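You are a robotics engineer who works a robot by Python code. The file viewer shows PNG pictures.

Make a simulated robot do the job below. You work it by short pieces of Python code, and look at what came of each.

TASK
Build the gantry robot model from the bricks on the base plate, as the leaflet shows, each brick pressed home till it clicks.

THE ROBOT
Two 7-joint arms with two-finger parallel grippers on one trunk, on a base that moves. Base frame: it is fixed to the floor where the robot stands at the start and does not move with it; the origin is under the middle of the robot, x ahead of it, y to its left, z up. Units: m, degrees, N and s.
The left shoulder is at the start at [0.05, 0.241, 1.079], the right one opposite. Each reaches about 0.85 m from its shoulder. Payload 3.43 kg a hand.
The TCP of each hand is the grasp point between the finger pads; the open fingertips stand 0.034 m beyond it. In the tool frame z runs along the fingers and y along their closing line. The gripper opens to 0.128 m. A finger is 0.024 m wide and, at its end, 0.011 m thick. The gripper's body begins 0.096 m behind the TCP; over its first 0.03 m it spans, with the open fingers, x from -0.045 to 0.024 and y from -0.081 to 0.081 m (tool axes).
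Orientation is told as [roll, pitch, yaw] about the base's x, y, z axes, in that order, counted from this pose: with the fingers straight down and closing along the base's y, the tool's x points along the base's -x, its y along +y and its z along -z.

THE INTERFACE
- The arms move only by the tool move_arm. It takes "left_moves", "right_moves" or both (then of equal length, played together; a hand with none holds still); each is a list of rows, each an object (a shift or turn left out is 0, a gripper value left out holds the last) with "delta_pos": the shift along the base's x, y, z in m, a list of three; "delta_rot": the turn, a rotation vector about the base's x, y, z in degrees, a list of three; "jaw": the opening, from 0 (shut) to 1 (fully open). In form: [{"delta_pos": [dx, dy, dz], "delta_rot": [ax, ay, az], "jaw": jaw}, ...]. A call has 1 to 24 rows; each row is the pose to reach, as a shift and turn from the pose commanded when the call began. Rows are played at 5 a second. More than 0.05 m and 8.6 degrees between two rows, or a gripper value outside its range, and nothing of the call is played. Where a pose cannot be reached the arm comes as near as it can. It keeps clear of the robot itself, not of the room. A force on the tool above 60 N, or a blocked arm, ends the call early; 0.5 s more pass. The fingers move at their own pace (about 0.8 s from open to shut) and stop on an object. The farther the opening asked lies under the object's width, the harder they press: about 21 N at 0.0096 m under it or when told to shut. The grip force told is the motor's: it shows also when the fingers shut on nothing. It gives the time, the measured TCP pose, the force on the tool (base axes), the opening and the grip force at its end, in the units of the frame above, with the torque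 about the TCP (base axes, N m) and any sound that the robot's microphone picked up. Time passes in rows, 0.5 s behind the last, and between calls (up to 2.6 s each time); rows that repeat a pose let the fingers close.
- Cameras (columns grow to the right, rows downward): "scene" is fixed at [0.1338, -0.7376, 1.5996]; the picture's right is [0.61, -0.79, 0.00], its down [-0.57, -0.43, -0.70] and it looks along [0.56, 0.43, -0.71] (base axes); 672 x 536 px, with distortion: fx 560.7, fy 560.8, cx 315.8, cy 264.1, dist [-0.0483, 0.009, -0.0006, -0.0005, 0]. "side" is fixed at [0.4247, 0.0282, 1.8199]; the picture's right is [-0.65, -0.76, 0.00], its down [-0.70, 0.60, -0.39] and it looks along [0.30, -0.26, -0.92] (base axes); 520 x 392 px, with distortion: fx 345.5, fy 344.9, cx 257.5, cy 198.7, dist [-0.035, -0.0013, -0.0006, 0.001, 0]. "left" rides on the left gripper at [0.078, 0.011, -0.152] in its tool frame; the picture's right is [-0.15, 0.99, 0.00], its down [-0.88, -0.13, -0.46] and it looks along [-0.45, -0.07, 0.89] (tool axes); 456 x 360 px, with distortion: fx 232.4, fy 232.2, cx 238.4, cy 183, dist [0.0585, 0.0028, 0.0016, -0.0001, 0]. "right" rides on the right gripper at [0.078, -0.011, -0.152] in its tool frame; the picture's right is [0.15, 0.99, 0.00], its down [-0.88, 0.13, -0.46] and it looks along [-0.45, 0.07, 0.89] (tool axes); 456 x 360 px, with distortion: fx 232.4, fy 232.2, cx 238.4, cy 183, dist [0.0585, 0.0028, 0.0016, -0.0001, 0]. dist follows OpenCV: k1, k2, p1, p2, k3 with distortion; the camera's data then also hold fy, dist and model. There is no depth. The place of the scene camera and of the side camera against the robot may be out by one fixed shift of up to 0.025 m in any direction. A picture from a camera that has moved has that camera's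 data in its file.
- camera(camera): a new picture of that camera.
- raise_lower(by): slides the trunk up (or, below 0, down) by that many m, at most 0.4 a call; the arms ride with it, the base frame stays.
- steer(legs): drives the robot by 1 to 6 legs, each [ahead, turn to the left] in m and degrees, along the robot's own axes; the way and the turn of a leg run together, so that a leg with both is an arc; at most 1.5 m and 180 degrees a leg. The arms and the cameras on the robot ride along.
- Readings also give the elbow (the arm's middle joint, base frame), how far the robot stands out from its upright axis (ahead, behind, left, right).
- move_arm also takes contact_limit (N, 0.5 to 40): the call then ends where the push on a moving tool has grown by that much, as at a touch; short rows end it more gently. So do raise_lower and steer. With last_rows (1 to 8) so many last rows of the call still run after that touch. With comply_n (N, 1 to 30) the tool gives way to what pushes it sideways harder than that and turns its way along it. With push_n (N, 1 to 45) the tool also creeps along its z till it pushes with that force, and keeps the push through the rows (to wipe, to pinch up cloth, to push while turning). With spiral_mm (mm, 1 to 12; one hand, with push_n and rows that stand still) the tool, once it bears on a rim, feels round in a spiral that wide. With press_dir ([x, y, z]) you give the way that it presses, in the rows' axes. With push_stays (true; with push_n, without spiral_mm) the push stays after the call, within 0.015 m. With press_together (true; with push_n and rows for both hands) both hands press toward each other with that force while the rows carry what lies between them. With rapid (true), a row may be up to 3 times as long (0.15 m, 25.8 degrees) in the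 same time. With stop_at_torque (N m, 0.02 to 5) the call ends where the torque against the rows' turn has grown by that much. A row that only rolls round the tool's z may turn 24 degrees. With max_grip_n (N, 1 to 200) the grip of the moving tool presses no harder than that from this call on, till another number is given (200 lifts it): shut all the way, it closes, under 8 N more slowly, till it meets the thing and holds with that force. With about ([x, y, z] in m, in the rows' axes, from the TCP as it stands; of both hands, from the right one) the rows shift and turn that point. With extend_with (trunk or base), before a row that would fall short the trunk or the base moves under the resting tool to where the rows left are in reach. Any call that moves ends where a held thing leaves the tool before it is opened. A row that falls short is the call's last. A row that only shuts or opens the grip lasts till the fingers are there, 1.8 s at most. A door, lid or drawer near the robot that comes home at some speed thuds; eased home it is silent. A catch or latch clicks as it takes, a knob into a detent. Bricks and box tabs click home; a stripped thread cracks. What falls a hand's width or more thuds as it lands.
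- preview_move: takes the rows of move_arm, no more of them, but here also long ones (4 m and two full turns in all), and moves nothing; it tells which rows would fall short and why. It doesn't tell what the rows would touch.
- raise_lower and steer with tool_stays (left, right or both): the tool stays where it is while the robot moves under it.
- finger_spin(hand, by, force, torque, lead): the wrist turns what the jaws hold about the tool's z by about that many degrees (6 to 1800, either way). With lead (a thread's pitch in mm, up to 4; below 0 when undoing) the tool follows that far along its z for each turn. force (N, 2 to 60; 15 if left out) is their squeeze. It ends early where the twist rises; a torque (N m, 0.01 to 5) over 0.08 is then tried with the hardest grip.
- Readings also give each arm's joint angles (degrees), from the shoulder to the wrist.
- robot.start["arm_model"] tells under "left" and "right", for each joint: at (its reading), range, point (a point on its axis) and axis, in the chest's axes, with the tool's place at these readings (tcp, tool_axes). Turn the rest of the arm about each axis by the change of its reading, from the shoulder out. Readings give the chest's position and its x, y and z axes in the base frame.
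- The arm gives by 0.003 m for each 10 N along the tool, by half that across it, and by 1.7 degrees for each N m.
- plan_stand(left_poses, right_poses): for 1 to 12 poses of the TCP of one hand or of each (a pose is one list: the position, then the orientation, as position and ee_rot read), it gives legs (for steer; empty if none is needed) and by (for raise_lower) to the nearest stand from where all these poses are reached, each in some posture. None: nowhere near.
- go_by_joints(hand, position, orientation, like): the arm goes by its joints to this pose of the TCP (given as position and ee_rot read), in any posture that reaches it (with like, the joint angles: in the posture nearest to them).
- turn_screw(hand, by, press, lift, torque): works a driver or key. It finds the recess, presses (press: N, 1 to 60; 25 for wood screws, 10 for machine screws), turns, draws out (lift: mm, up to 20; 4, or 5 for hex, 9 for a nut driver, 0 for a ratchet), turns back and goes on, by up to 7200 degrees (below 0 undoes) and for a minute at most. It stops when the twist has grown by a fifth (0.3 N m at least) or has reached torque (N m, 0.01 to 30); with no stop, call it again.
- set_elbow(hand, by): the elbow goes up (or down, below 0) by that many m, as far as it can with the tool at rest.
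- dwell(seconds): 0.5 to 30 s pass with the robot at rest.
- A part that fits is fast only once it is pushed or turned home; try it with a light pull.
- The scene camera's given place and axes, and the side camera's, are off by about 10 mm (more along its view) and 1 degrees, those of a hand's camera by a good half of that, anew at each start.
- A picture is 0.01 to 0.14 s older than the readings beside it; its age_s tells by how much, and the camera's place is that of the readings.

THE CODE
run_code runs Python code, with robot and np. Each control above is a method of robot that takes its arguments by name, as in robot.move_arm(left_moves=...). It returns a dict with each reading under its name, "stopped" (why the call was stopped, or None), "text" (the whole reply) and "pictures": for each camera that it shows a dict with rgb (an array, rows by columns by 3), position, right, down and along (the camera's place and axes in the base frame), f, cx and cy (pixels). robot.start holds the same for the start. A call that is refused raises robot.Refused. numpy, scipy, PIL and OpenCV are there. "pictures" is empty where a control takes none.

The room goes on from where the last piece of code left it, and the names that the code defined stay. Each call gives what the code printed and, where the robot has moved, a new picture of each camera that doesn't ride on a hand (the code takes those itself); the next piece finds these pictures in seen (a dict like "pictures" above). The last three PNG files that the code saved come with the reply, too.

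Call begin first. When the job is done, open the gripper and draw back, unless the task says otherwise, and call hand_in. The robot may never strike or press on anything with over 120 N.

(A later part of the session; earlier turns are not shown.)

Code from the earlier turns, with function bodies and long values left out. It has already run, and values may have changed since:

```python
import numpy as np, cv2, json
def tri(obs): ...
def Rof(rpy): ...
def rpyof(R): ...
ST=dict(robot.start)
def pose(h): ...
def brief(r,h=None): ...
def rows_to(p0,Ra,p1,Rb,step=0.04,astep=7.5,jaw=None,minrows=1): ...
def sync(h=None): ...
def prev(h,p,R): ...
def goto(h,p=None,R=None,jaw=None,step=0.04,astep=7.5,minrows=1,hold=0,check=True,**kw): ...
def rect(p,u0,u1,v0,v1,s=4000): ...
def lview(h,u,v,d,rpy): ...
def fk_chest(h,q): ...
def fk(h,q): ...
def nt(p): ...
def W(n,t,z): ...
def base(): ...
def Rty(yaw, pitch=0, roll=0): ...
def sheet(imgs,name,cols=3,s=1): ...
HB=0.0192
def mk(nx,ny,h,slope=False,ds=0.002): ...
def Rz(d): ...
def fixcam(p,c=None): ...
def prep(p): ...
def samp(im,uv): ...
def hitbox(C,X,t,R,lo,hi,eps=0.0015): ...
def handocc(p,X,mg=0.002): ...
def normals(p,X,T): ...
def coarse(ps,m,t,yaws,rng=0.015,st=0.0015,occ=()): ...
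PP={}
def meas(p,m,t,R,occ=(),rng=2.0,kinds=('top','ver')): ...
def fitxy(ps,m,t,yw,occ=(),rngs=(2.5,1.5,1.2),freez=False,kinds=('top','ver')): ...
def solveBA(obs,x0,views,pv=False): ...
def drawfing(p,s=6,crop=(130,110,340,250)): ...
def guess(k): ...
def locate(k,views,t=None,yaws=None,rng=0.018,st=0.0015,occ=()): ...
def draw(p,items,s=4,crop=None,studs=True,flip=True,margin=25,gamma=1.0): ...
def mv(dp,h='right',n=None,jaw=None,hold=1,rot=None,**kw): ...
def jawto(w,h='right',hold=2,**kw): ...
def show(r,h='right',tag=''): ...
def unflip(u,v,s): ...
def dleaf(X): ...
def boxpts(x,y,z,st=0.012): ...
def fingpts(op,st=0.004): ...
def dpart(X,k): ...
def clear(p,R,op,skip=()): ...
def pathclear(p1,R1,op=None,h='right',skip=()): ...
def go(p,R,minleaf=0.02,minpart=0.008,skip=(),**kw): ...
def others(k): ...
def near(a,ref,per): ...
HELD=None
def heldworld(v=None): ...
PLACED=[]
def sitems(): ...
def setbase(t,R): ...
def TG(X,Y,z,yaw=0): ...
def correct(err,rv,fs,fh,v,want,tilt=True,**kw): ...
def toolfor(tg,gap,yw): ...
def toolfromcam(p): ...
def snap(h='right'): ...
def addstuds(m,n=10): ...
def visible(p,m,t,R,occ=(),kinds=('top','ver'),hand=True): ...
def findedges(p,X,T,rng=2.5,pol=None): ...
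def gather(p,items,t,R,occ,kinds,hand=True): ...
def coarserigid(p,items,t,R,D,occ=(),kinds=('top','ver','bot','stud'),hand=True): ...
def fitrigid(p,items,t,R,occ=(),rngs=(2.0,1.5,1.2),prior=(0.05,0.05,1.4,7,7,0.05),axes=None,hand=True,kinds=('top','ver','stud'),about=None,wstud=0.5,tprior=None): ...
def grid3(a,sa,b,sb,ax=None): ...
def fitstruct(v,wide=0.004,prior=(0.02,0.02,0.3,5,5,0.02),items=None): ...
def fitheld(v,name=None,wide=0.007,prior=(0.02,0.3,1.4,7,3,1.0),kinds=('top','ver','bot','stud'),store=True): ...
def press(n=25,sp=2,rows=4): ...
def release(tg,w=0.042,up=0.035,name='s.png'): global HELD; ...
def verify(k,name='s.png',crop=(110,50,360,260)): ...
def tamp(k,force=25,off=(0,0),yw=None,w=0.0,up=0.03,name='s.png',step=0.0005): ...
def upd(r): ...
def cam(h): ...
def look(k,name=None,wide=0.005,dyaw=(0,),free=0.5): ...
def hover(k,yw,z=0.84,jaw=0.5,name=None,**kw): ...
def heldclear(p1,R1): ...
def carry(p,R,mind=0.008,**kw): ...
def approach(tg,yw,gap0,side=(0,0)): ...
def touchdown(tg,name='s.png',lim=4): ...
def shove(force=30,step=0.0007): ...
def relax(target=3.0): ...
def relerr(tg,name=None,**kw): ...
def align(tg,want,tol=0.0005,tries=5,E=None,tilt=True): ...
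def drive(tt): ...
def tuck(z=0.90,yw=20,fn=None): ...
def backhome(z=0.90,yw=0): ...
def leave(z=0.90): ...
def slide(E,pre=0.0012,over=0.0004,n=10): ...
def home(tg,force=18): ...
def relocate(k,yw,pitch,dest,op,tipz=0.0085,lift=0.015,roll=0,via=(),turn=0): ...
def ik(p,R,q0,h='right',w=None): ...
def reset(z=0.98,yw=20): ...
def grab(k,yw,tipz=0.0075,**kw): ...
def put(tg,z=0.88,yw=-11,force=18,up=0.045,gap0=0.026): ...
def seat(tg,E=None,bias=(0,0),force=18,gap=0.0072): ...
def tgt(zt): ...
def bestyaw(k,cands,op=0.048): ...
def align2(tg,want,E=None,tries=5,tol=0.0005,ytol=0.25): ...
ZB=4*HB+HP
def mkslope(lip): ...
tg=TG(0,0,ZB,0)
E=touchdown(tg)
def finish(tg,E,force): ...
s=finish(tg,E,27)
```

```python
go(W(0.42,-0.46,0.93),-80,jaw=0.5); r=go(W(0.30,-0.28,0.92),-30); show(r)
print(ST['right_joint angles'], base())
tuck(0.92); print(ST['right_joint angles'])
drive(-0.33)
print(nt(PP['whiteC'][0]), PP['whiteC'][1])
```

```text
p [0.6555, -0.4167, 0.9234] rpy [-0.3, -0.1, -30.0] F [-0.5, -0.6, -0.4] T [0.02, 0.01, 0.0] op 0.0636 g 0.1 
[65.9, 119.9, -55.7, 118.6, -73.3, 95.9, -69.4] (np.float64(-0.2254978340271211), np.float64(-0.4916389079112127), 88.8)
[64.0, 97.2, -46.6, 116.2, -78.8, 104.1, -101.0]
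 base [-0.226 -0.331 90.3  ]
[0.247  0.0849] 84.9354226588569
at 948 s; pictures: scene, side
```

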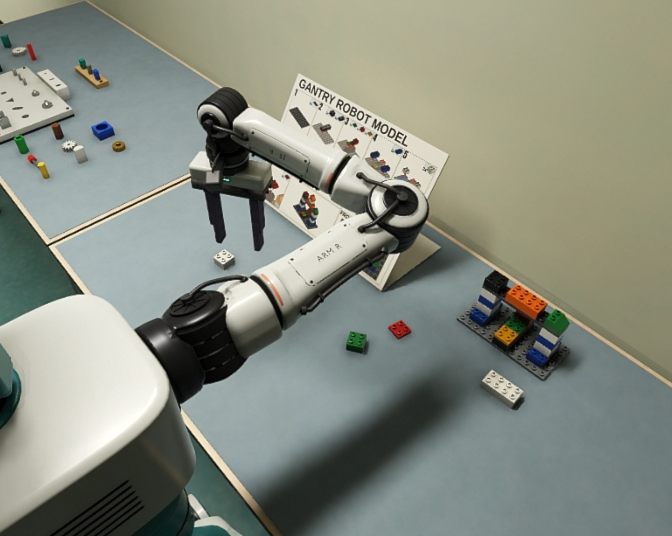

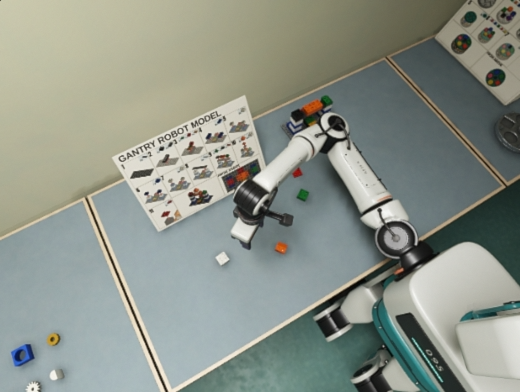

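```python
bestyaw('whiteC',(-5,85))
f,v=hover('whiteC',-5,name='h.png')
from PIL import Image
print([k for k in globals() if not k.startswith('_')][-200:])
import os; print(sorted(os.listdir('.')))
```

```text
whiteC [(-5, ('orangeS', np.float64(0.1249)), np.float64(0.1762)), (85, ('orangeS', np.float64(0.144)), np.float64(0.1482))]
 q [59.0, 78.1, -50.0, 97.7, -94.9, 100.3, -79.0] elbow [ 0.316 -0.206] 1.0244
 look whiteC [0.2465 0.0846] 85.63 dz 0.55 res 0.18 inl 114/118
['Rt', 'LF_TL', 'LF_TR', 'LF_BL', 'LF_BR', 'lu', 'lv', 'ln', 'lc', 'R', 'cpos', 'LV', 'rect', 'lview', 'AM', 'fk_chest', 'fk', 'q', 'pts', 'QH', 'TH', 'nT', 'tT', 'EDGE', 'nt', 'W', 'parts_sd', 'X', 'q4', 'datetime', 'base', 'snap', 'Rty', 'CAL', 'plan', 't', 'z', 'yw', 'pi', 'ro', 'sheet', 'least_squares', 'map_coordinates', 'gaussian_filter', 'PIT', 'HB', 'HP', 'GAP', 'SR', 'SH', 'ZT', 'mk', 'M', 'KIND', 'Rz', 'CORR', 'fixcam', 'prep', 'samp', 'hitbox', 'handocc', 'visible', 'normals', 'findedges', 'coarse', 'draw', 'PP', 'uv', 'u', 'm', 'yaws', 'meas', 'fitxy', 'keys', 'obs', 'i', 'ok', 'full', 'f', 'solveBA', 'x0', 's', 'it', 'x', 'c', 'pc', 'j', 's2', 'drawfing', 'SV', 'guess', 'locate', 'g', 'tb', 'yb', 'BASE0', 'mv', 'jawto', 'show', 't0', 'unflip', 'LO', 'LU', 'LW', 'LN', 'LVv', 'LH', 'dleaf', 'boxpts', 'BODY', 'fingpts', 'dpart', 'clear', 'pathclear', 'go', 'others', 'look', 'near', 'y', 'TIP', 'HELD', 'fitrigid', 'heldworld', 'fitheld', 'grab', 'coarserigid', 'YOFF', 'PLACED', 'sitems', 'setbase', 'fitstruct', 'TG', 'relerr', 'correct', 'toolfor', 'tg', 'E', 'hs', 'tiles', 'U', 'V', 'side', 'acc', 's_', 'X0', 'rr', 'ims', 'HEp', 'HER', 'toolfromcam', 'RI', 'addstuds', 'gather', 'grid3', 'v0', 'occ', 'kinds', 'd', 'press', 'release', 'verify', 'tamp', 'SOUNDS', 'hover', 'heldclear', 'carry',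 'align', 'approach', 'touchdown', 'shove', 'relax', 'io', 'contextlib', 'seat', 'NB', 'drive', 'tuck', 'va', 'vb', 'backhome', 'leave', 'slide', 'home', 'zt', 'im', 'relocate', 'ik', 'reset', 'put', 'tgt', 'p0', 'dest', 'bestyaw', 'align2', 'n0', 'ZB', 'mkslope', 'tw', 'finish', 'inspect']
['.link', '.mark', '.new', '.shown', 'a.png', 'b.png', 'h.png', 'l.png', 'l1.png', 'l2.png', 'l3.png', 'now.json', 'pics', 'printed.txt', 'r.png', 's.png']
at 949 s; pictures: scene, side, h.png
```

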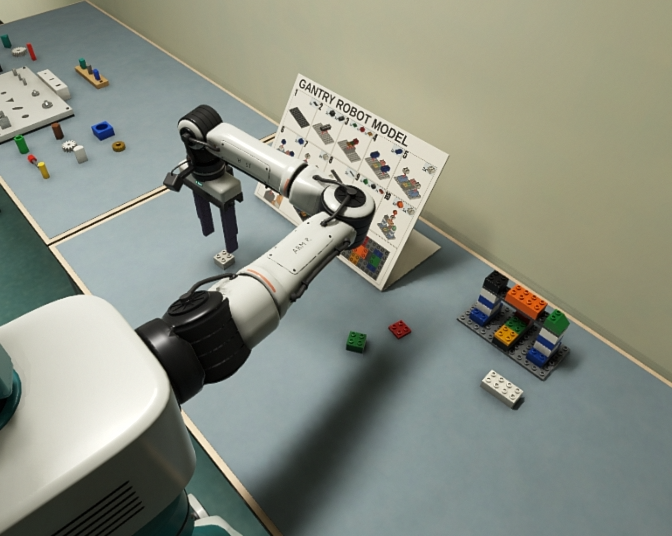

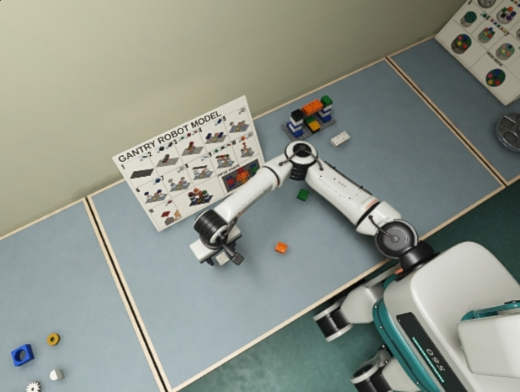

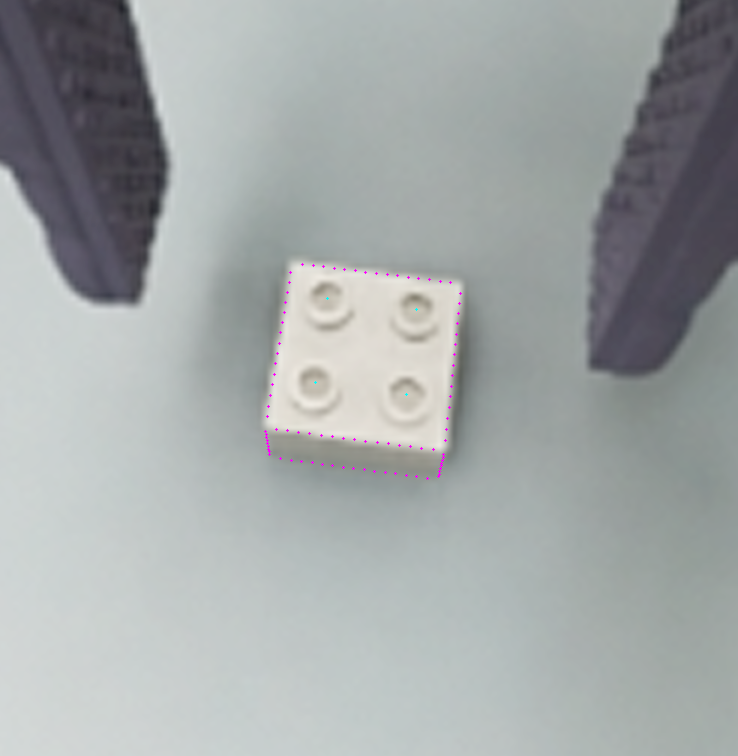

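```python
f=grab('whiteC',-5,lift=0.08)
print(os.getcwd())
```

```text
clearance {'leaf': np.float64(0.176), 'part': ('orangeS', np.float64(0.1235)), 'wall': np.float64(0.3789)}
 look whiteC [0.2474 0.0864] 85.45 dz 0.60 res 0.12 inl 114/118
 look whiteC [0.2467 0.0851] 85.68 dz 0.74 res 0.15 inl 113/118
 touch p [0.6747, -0.0507, 0.7767] rpy [0.3, 0.1, -4.3] F [0.2, 1.4, 0.1] T [-0.02, 0.0, -0.02] op 0.0475 g 0.0 stopped in row 8 (right hand): the force on the tool changed by as much as was asked; the commanded pose now lies on the row's line, as far along as the tool got
 look whiteC [0.2466 0.0853] 85.29 dz 1.02 res 0.15 inl 114/118
 grip p [0.6746, -0.0501, 0.7835] rpy [0.4, 0.2, -4.3] F [0.1, -0.7, 0.1] T [0.0, 0.05, -0.02] op 0.0304 g 21.3 
 lift p [0.6746, -0.051, 0.8634] rpy [0.4, 0.2, -4.3] F [-0.3, -0.4, -0.2] T [0.02, -0.01, 0.03] op 0.0304 g 20.6 
 held mm [-0.27  1.23 41.69] rpy [-0.25  0.   90.13] res 0.14 inl 95/102 sig [0.32 0.28 0.66 0.14 0.32 0.75]
 held mm [-0.24  1.22 41.61] rpy [-0.25  0.   90.13] res 0.14 inl 94/102 sig [0.73 0.28 1.81 0.14 0.32 0.76]
/workdir/runs/start0
at 959 s; pictures: scene, side, h.png
```

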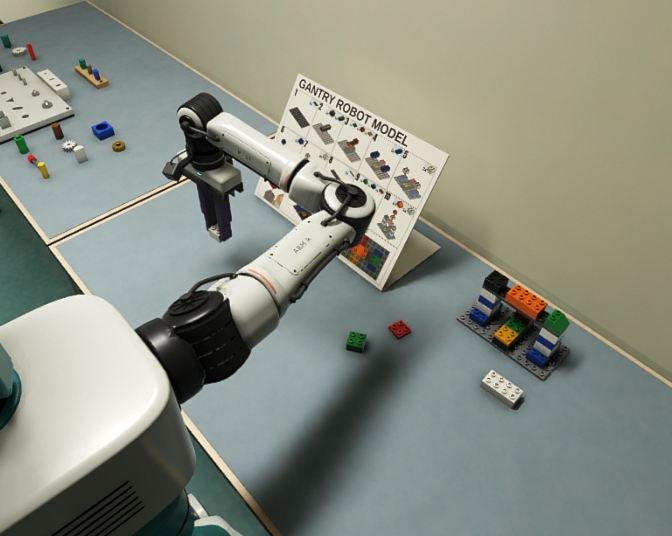

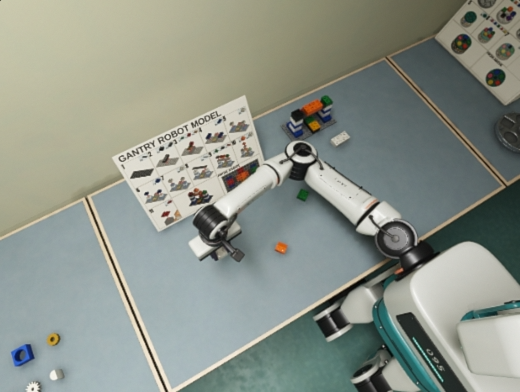

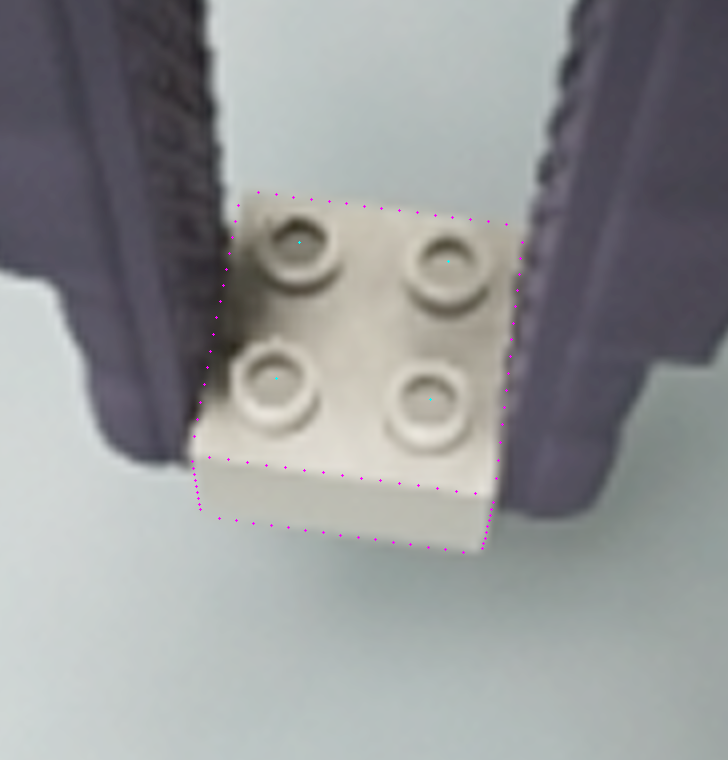

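View /workdir/runs/start0/l1.png

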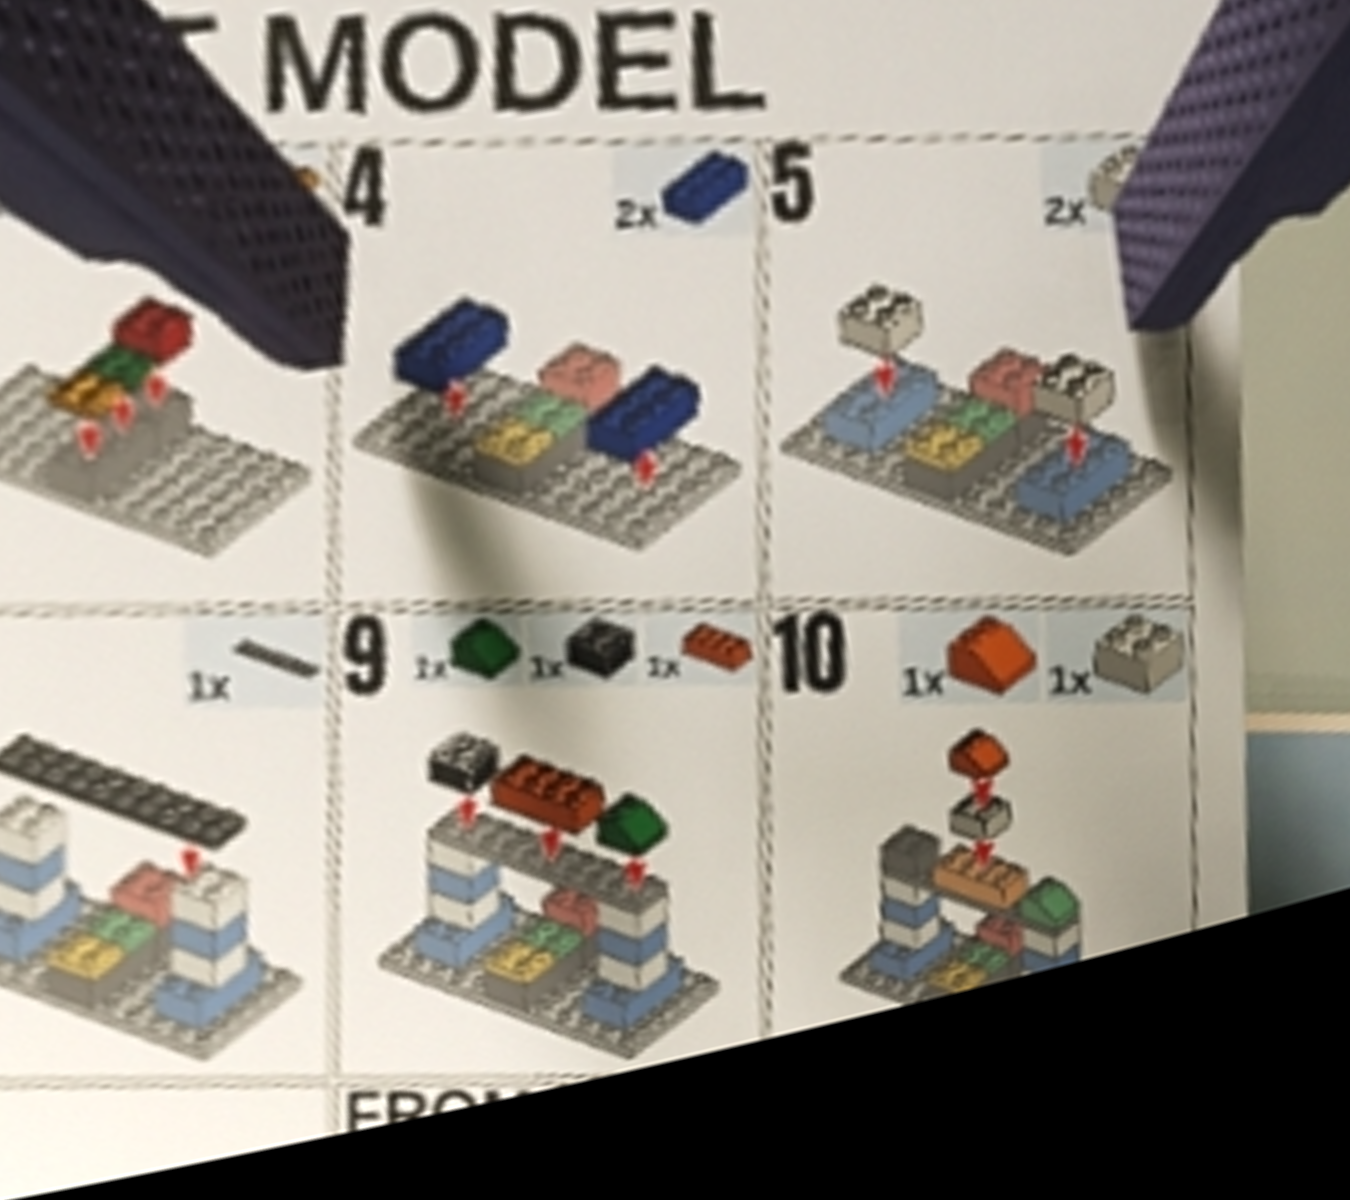

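View /workdir/runs/start0/l2.png

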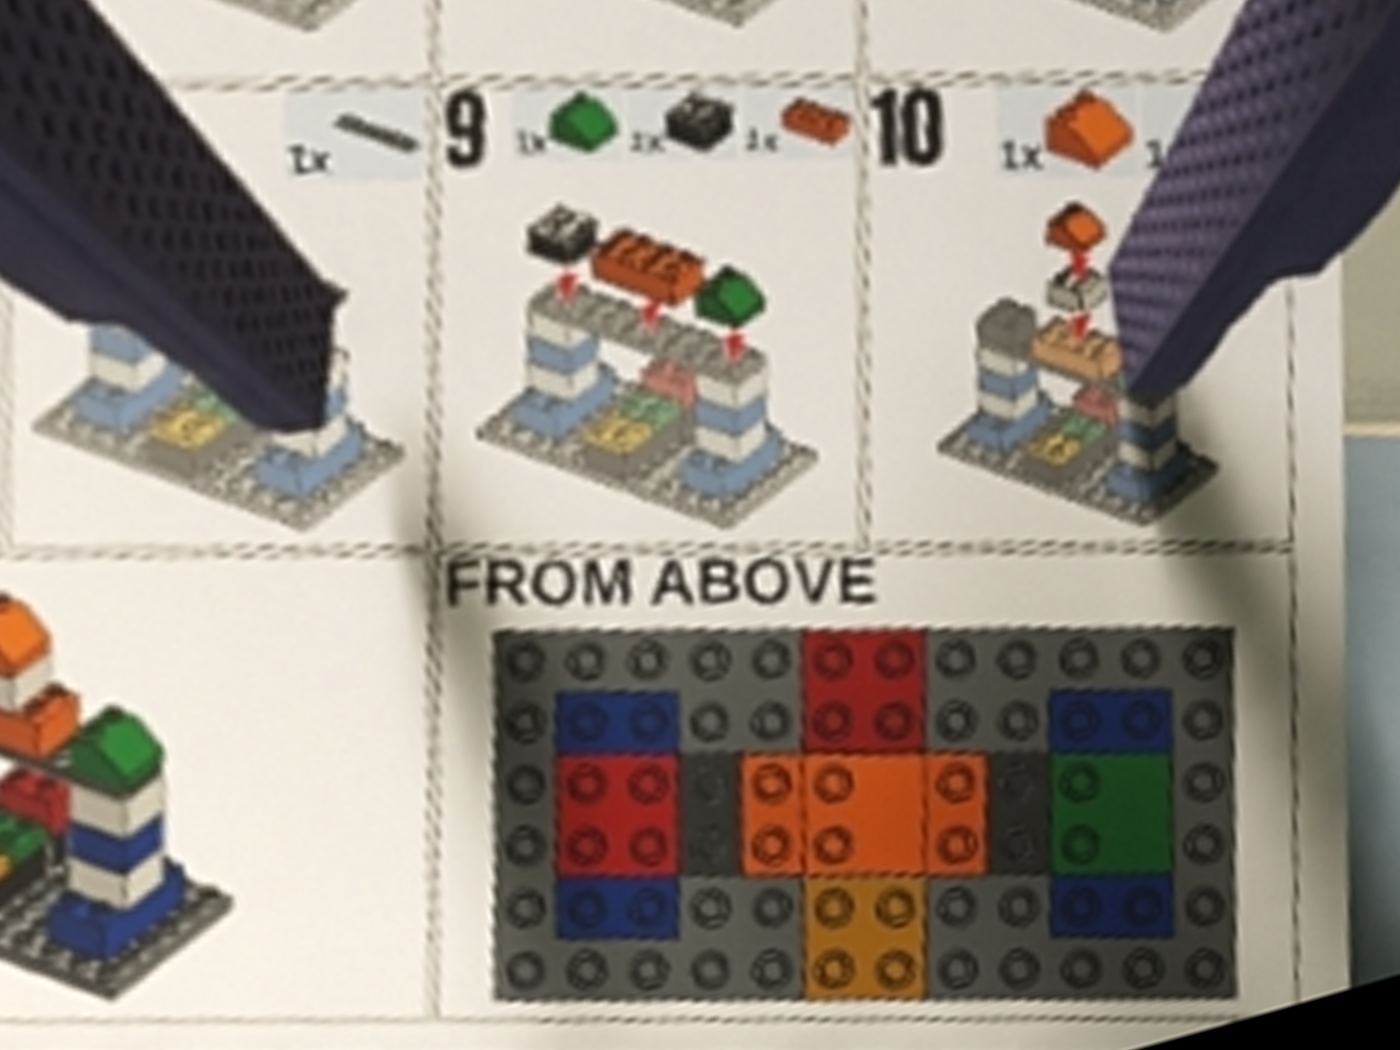

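View /workdir/runs/start0/l3.png

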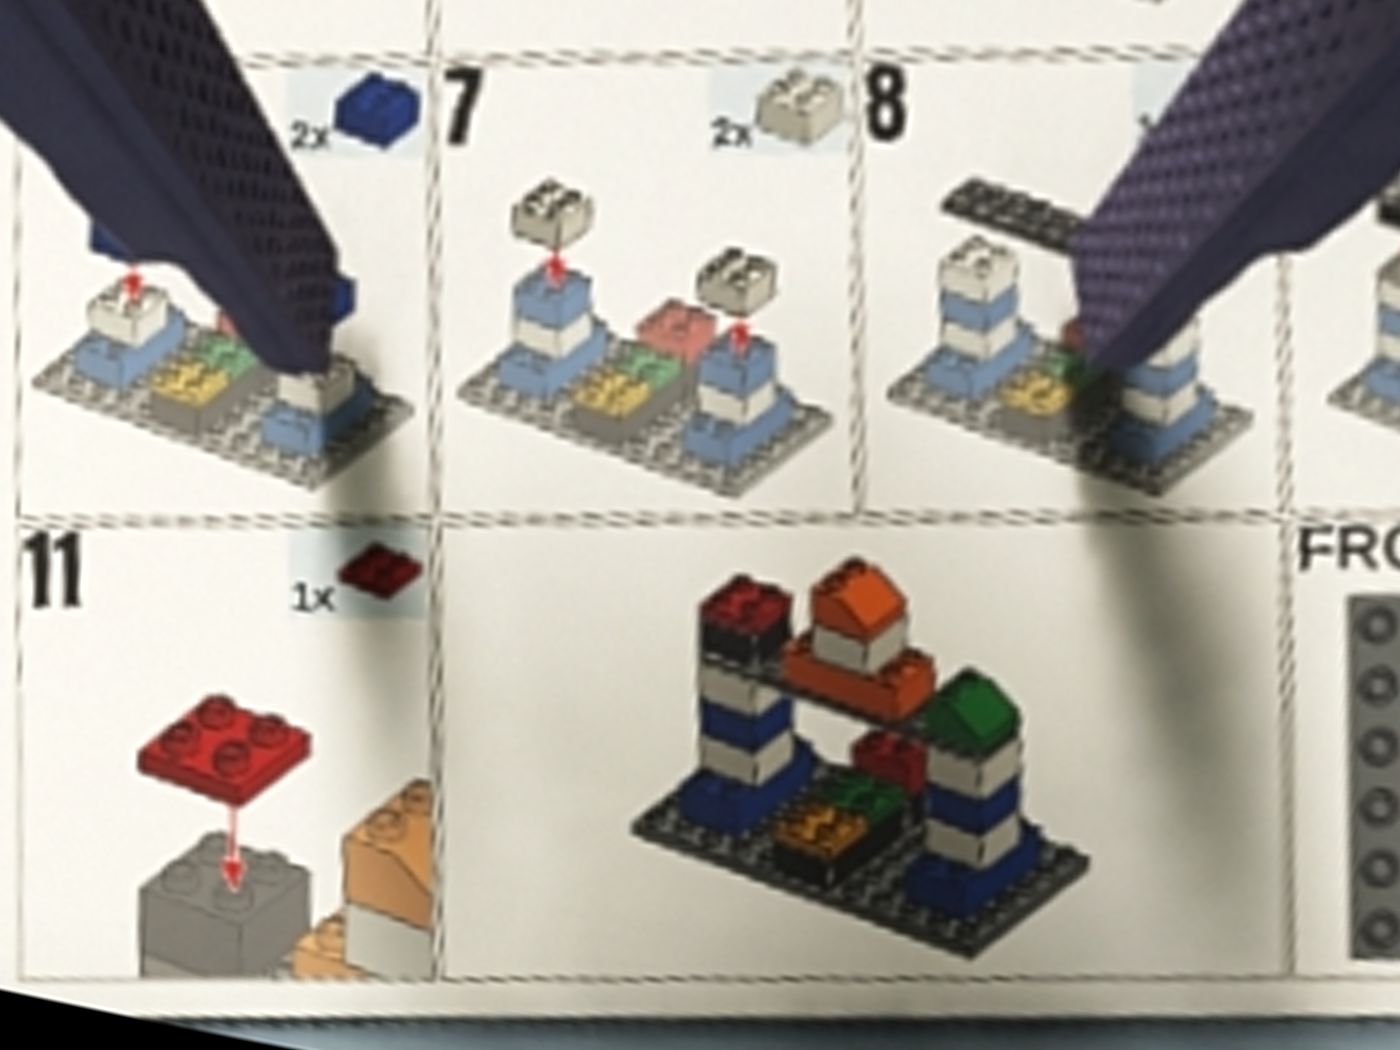

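```python
tuck(0.92,20,carry)
drive(-0.485)
carry(W(0.36,-0.38,0.93),-30); print(ST['right_joint angles'])
tg=TG(0,0,ZB+HB); tw=PP['base'][0]+Rz(PP['base'][1])@tg[0]; n,t=nt(tw); print(tg,tw,n,t)
carry(W(0.36,-0.38,0.93),-60); carry(W(0.44,t,0.93),-100); print(ST['right_joint angles']); carry(W(0.54,t,0.93),-100); print(ST['right_joint angles'],ST['right_elbow'])
E=approach(tg,-100,0.026)
```

```text
base [-0.226 -0.484 90.1  ]
[69.1, 142.1, -66.5, 114.1, -71.1, 92.4, -95.5]
(array([0.    , 0.    , 0.1088]), 0) [ 0.8727 -0.6184  0.85  ] 0.5519962648126351 -0.43544618618845543
[65.2, 142.3, -71.9, 95.6, -70.8, 90.4, -44.6]
[59.9, 126.3, -70.4, 63.8, -72.1, 93.0, -60.2] [0.5754, -0.6983, 1.1461]
 q [60.9, 124.7, -72.5, 61.0, -72.2, 91.5, -62.6]
 err [ 0.91  0.18 25.5 ] rot [0.27 0.61 0.08] | held [-0.3  1.2 41.3] 0.13 88/102 | struct [ 0.5533 -0.4364] -99.5 dz 1.0 0.17 722/868
 err [ 1.9  -0.62 20.97] rot [-0.1   0.23  0.06] | held [-0.3  1.2 41.3] 0.15 90/102 | struct [ 0.5514 -0.4347] -99.5 dz 0.3 0.16 737/862
 err [-1.24 -0.71 19.89] rot [-0.05  0.21  0.04] | held [-0.2  1.1 41.3] 0.18 87/102 | struct [ 0.5519 -0.4355] -99.5 dz 0.8 0.17 704/827
 err [ 0.34 -0.56 19.85] rot [-0.08  0.24  0.06] | held [-0.3  1.2 41.3] 0.17 90/102 | struct [ 0.5522 -0.4356] -99.4 dz 1.9 0.17 711/834
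 err [-0.32  0.18  7.98] rot [-0.11  0.18 -0.11] | held [-0.2  1.1 41.3] 0.21 92/102 | struct [ 0.5501 -0.4353] -99.5 dz 0.9 0.18 698/826
at 974 s; pictures: scene, side
```

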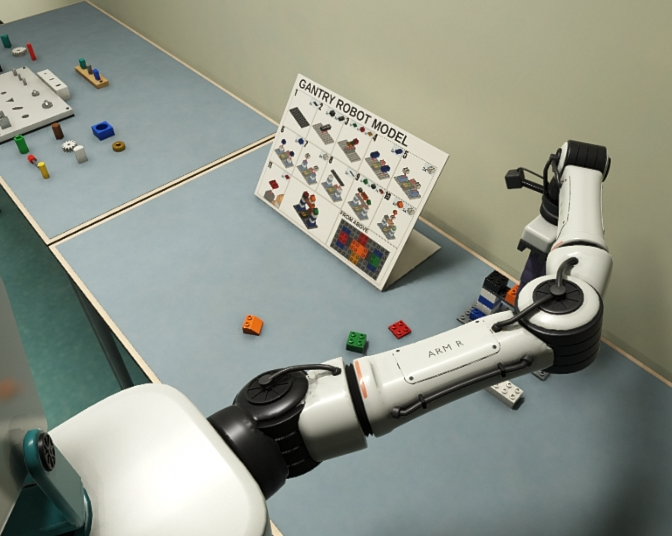

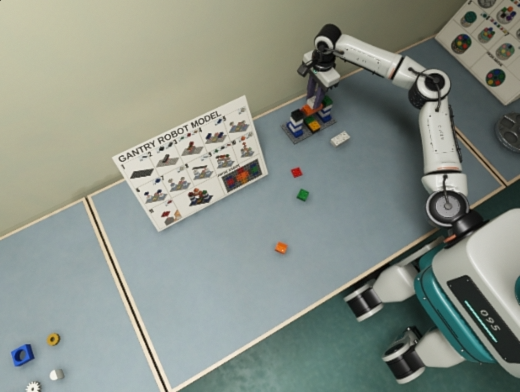

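```python
s=seat(tg,E,force=18); print(s)
```

```text
down p [0.8722, -0.6183, 0.8958] rpy [-0.3, 0.1, -99.5] F [-0.4, -0.3, 0.9] T [0.01, 0.0, 0.01] op 0.0304 g 20.8 stopped in row 11 (right hand): the force on the tool changed by as much as was asked; the commanded pose now lies on the row's line, as far along as the tool got
 err [-0.07  0.04  3.17] rot [-0.05  0.13  0.03] | held [-0.2  1.1 41.4] 0.15 100/102 | struct [ 0.5523 -0.4355] -99.6 dz 1.8 0.19 709/823
   ###  981.6 heard: click
 shove p [0.8716, -0.6184, 0.892] rpy [-0.1, 0.0, -99.6] F [-1.8, -1.1, 3.9] T [-0.02, -0.09, 0.02] op 0.0304 g 20.5 heard: click | stopped in row 19 (right hand): the force on the tool changed by as much as was asked; the commanded pose now lies on the row's line, as far along as the tool got
 err [ 0.01  0.07 -0.14] rot [ 0.18  0.04 -0.1 ] | held [-0.2  1.1 41.3] 0.18 101/102 | struct [ 0.5522 -0.4354] -99.6 dz 0.4 0.18 717/832
['heard: click']
at 982 s; pictures: scene, side, s.png
```

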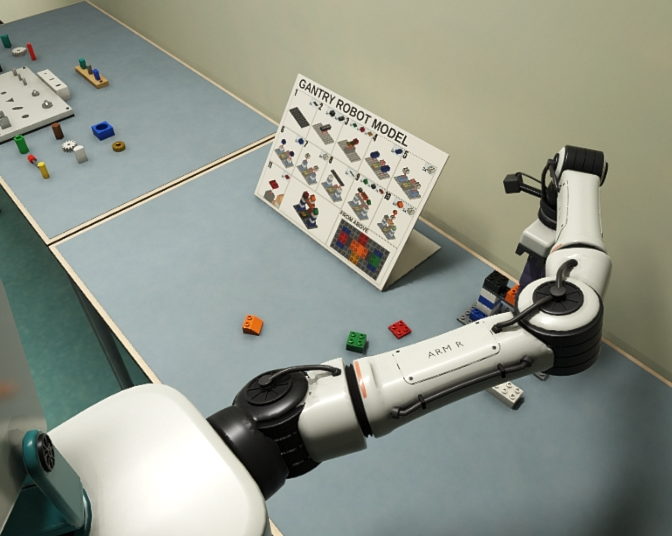

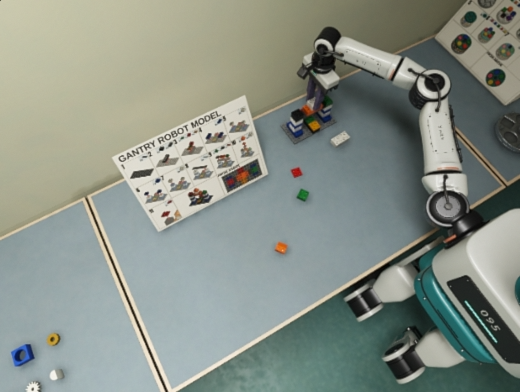

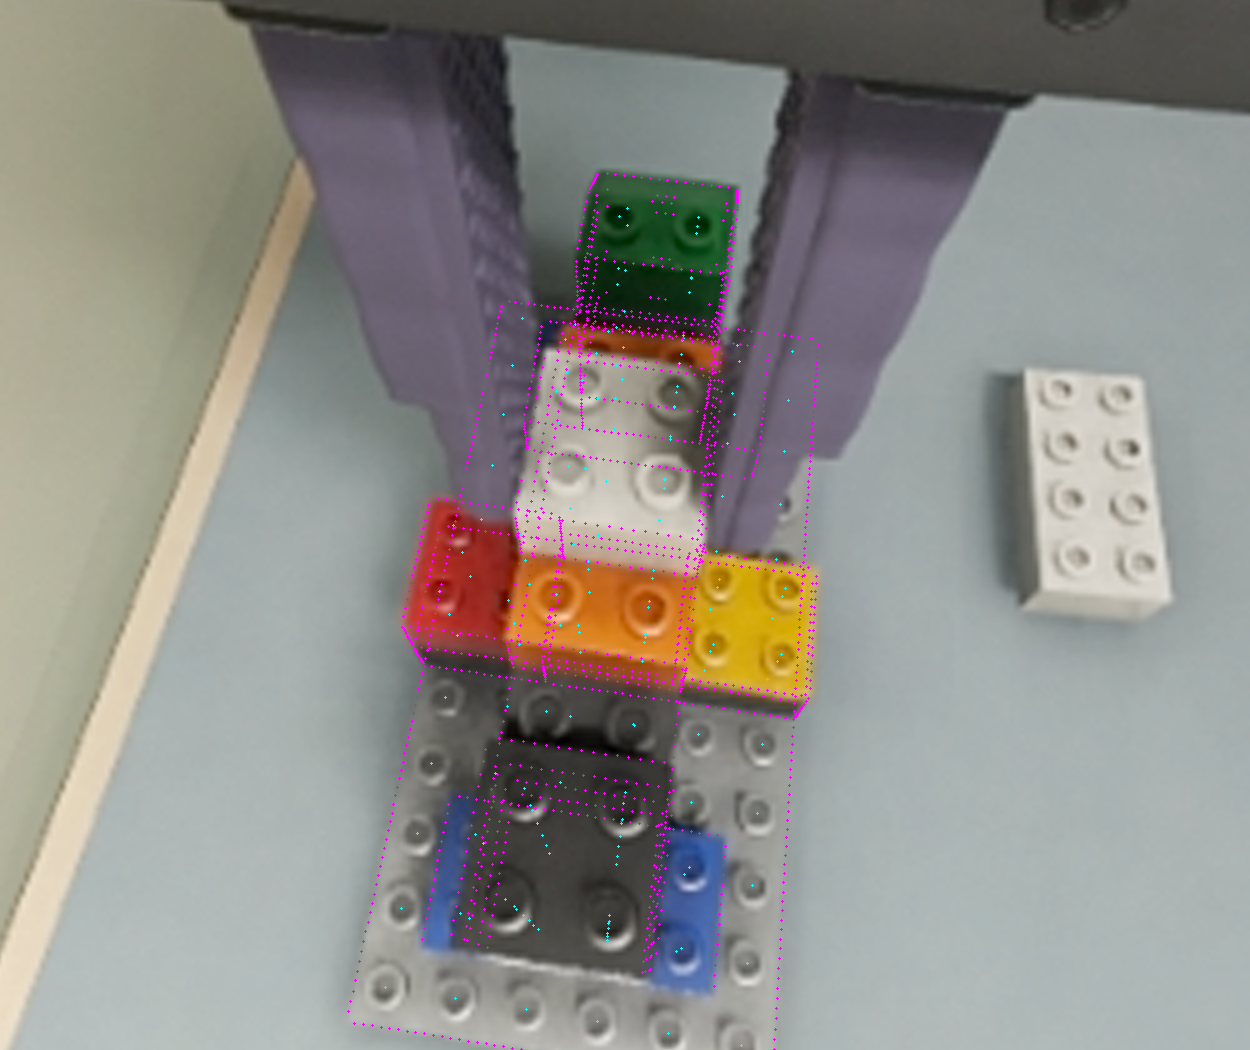

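```python
release(tg,w=0.042,up=0.045)
go(W(0.42,-0.46,0.94),-80,jaw=0.5); r=go(W(0.30,-0.28,0.92),-50); print(ST['right_joint angles'])
bestyaw('orangeS',(-65,))
f,v=hover('orangeS',-65,name='h.png',dyaw=(-3,0,3))
```

```text
open p [0.8714, -0.6189, 0.8926] rpy [-0.1, 0.0, -99.6] F [0.7, -0.1, -0.3] T [-0.01, -0.03, 0.0] op 0.0416 g 0.0 
 up p [0.8719, -0.6172, 0.9356] rpy [-0.1, 0.0, -99.7] F [0.1, 0.6, -0.6] T [0.01, -0.02, -0.01] op 0.0416 g 0.0 
 struct [ 0.5541 -0.4365] yaw -99.42 dz 1.43 tilt -0.25 0.28 res 0.19 inl 942/1124 sig [0.16 0.13 0.42 0.09 0.09 0.09]
 seat whiteC dx dy dz [-0.07  0.09  0.05] rot [-0.   -0.01 -0.06] res 0.12 inl 118/118
[63.5, 126.7, -56.9, 120.3, -70.8, 91.9, -52.8]
orangeS [(-64, ('green22', np.float64(0.1711)), np.float64(0.2042))]
 q [49.9, 79.2, -43.2, 111.6, -94.0, 99.2, -8.2] elbow [ 0.317 -0.366] 1.0285
 look orangeS [ 0.1919 -0.0954] -64.0 dz 0.44 res 0.16 inl 117/117
at 991 s; pictures: scene, side, s.png, h.png
```

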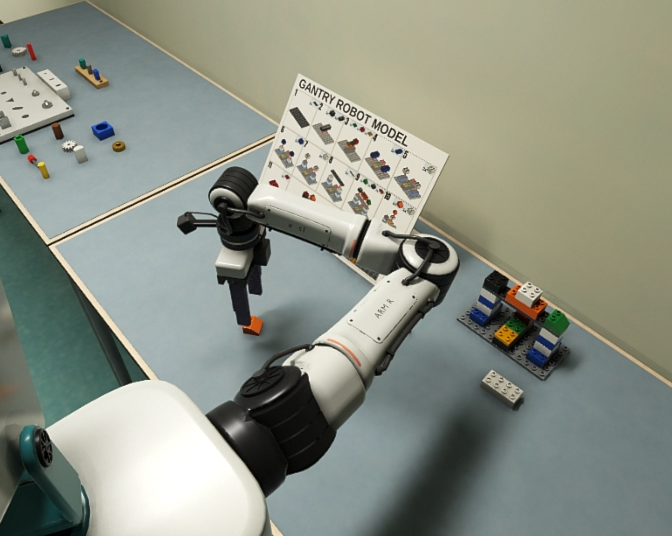

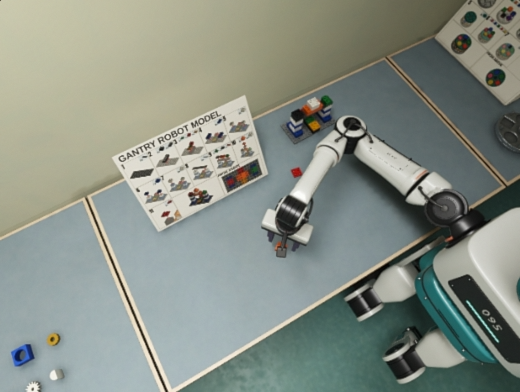

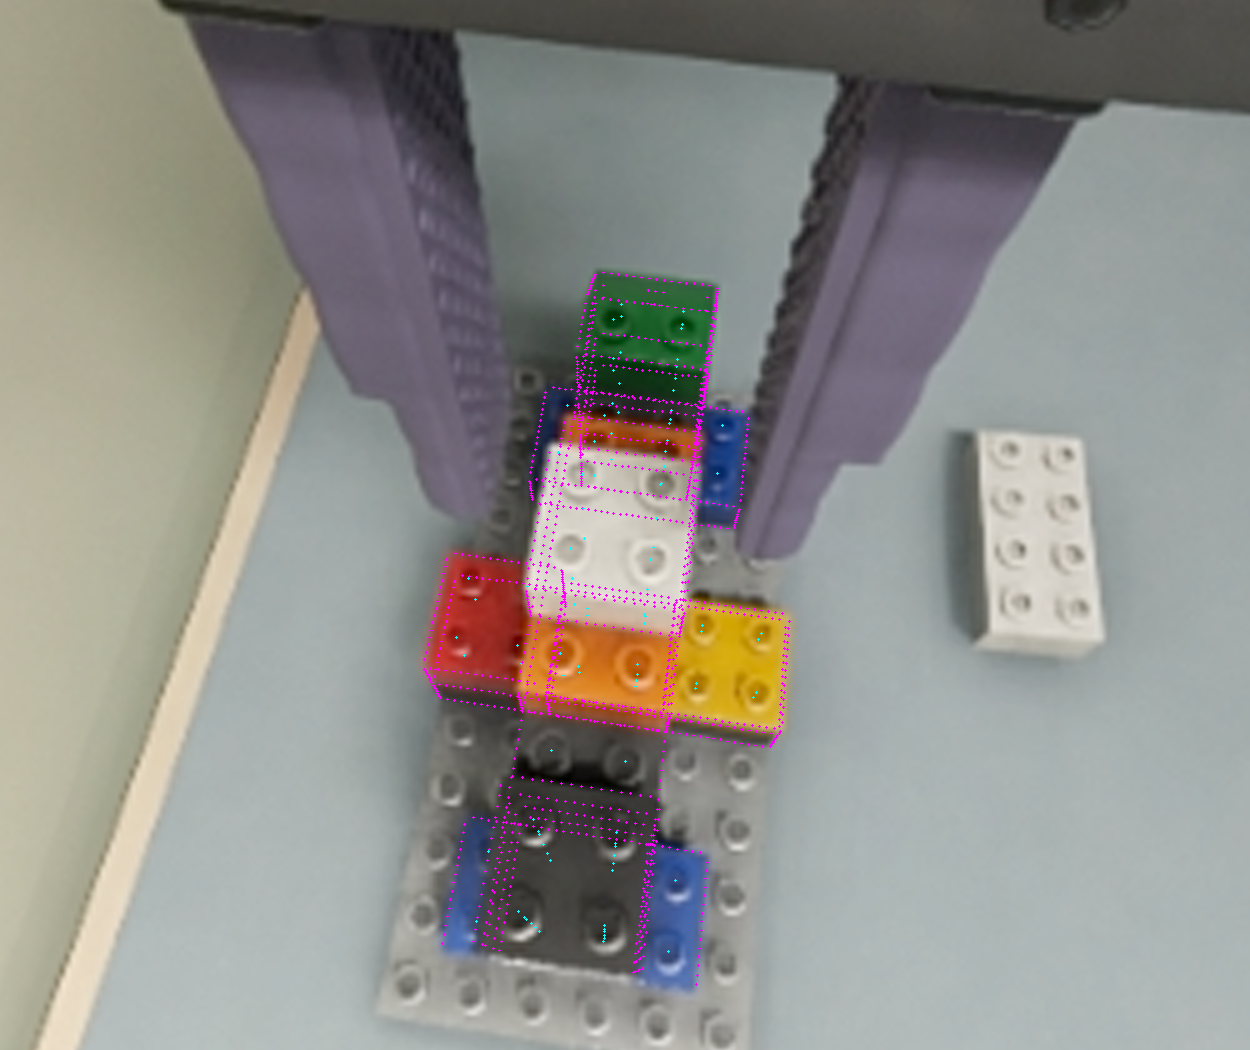

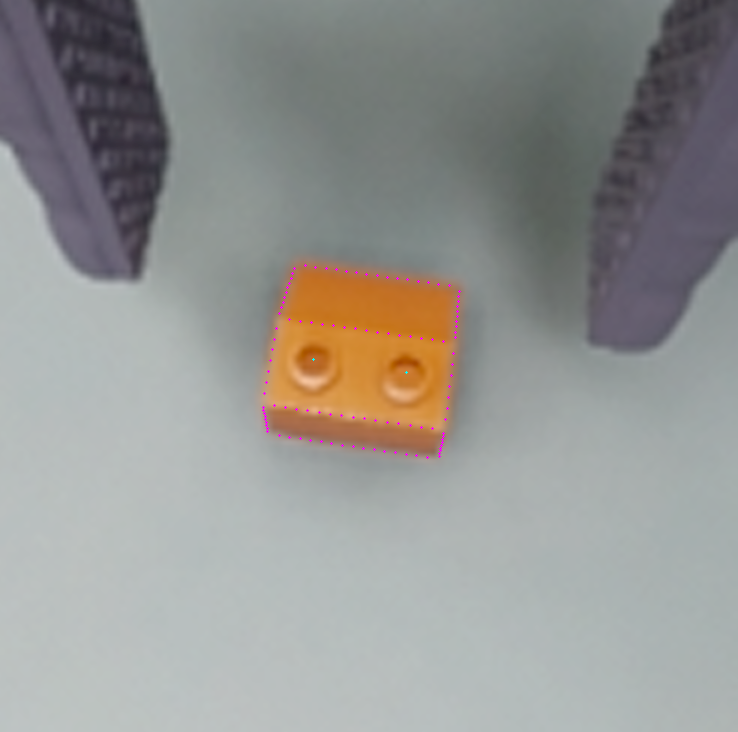

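```python
f=grab('orangeS',-65,tipz=0.0055,lift=0.10); print(HELD)
```

```text
clearance {'leaf': np.float64(0.2018), 'part': ('green22', np.float64(0.1702)), 'wall': np.float64(0.3975)}
 look orangeS [ 0.1911 -0.0955] -63.82 dz 0.56 res 0.15 inl 116/117
 look orangeS [ 0.1914 -0.0959] -63.96 dz 0.68 res 0.18 inl 114/117
 touch p [0.584, -0.2145, 0.7769] rpy [-0.3, -0.1, -64.0] F [0.5, -0.5, 1.0] T [-0.01, -0.03, 0.02] op 0.0476 g 0.0 stopped in row 7 (right hand): the force on the tool changed by as much as was asked; the commanded pose now lies on the row's line, as far along as the tool got
 look orangeS [ 0.19   -0.0956] -64.02 dz 0.72 res 0.22 inl 100/117
 grip p [0.5823, -0.2146, 0.7805] rpy [-0.2, 0.0, -64.3] F [0.4, 1.2, -0.3] T [0.0, -0.01, 0.01] op 0.0307 g 21.0 
 lift p [0.5834, -0.2154, 0.8815] rpy [-0.2, 0.0, -64.3] F [0.2, 0.2, 0.1] T [0.02, -0.05, 0.0] op 0.0307 g 21.0 
 held mm [-0.15  1.16 39.48] rpy [-0.    0.22  0.06] res 0.23 inl 77/96 sig [0.32 0.27 0.65 0.14 0.31 0.77]
 held mm [ 0.36  1.09 38.23] rpy [-0.    0.25 -0.01] res 0.20 inl 74/96 sig [0.65 0.28 1.56 0.14 0.32 0.75]
{'k': 'orangeS', 't': array([-0.0001,  0.0012,  0.0395]), 'R': array([[-1.    ,  0.    , -0.0029],
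       [ 0.    ,  1.    ,  0.    ],
       [ 0.0029,  0.    , -1.    ]]), 'from': (array([ 0.5844, -0.2143,  0.7409]), np.float64(-64.01781973528902))}
at 1000 s; pictures: scene, side, h.png
```

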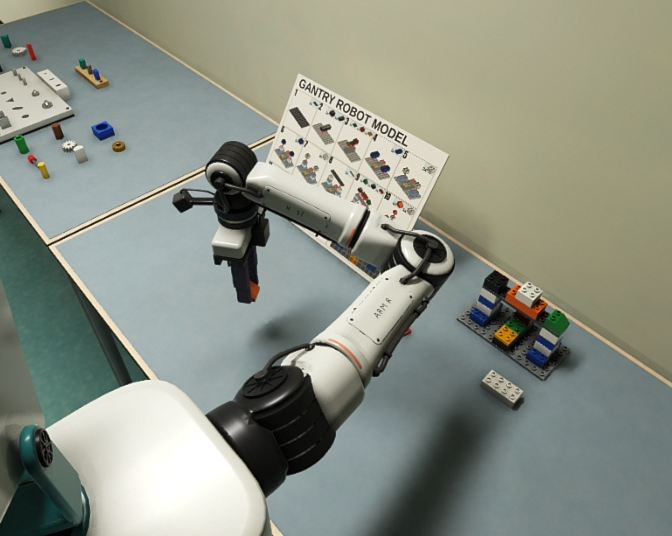

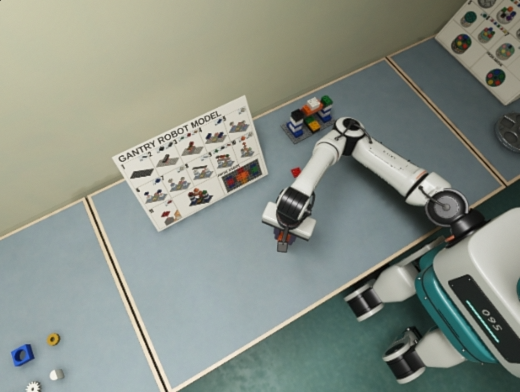

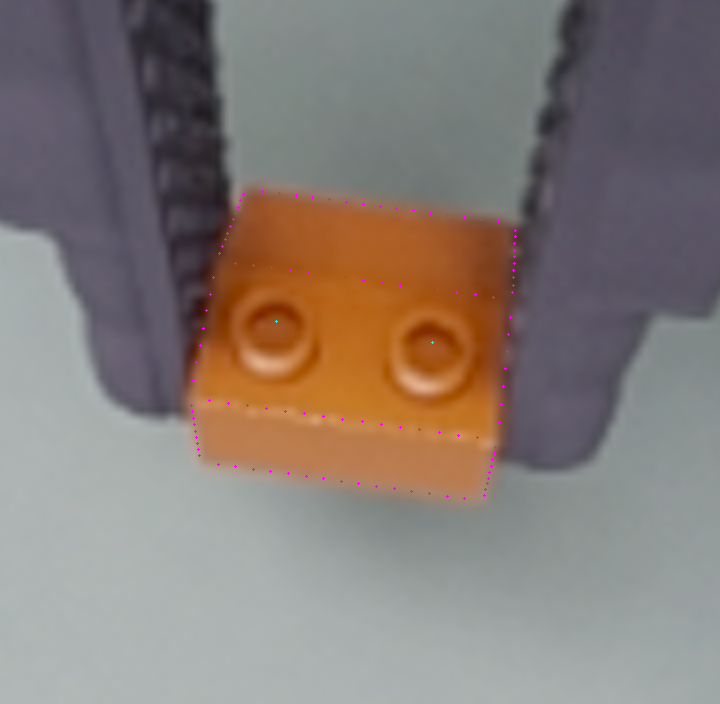

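```python
tg=TG(0,0,ZB+2*HB,0); tw=PP['base'][0]+Rz(PP['base'][1])@tg[0]; n,t=nt(tw); print(tg,tw,n,t)
carry(W(0.27,-0.24,0.93),-60); print(ST['right_joint angles'])
carry(W(0.36,-0.38,0.95),-60); print(ST['right_joint angles']); carry(W(0.44,t,0.95),-100); print(ST['right_joint angles']); r=carry(W(0.54,t,0.95),-100); show(r); print(ST['right_joint angles'],ST['right_elbow'])
E=approach(tg,-100,0.026); E=relerr(tg,'s.png')
```

```text
(array([0.   , 0.   , 0.128]), 0) [ 0.8746 -0.6198  0.8692] 0.5540792827432075 -0.4364596419906905
[58.4, 118.5, -49.2, 120.9, -71.2, 93.0, -33.2]
[69.8, 141.6, -64.2, 112.8, -70.5, 95.5, -65.6]
[66.3, 142.3, -70.0, 94.3, -71.3, 93.0, -45.3]
 p [0.8592, -0.6158, 0.9495] rpy [0.2, -0.1, -100.4] F [0.4, 0.3, -0.4] T [-0.02, 0.02, 0.0] op 0.0307 g 21.2 
[59.9, 126.8, -67.9, 63.7, -73.2, 95.1, -59.6] [0.571, -0.7012, 1.155]
 q [59.9, 123.4, -69.5, 58.1, -73.6, 94.5, -63.8]
 err [ 1.79  3.08 26.8 ] rot [-0.16  0.3   0.56] | held [-0.2  1.4 39.3] 0.33 82/97 | struct [ 0.5523 -0.4351] -99.5 dz 1.1 0.18 733/887
 err [ 0.32 -0.07 19.78] rot [-0.16  0.31  0.14] | held [-0.1  1.2 39.2] 0.32 83/96 | struct [ 0.5512 -0.4355] -99.5 dz 0.9 0.17 715/856
 err [ 0.55 -0.73  7.91] rot [-0.18  0.28  0.08] | held [-0.1  1.3 39.2] 0.29 82/96 | struct [ 0.5517 -0.4357] -99.5 dz 0.7 0.17 726/856
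 err [ 0.57 -0.72  7.92] rot [-0.17  0.28  0.09] | held [-0.1  1.3 39.2] 0.28 83/96 | struct [ 0.5517 -0.4357] -99.5 dz 0.7 0.17 729/856
at 1009 s; pictures: scene, side, s.png
```

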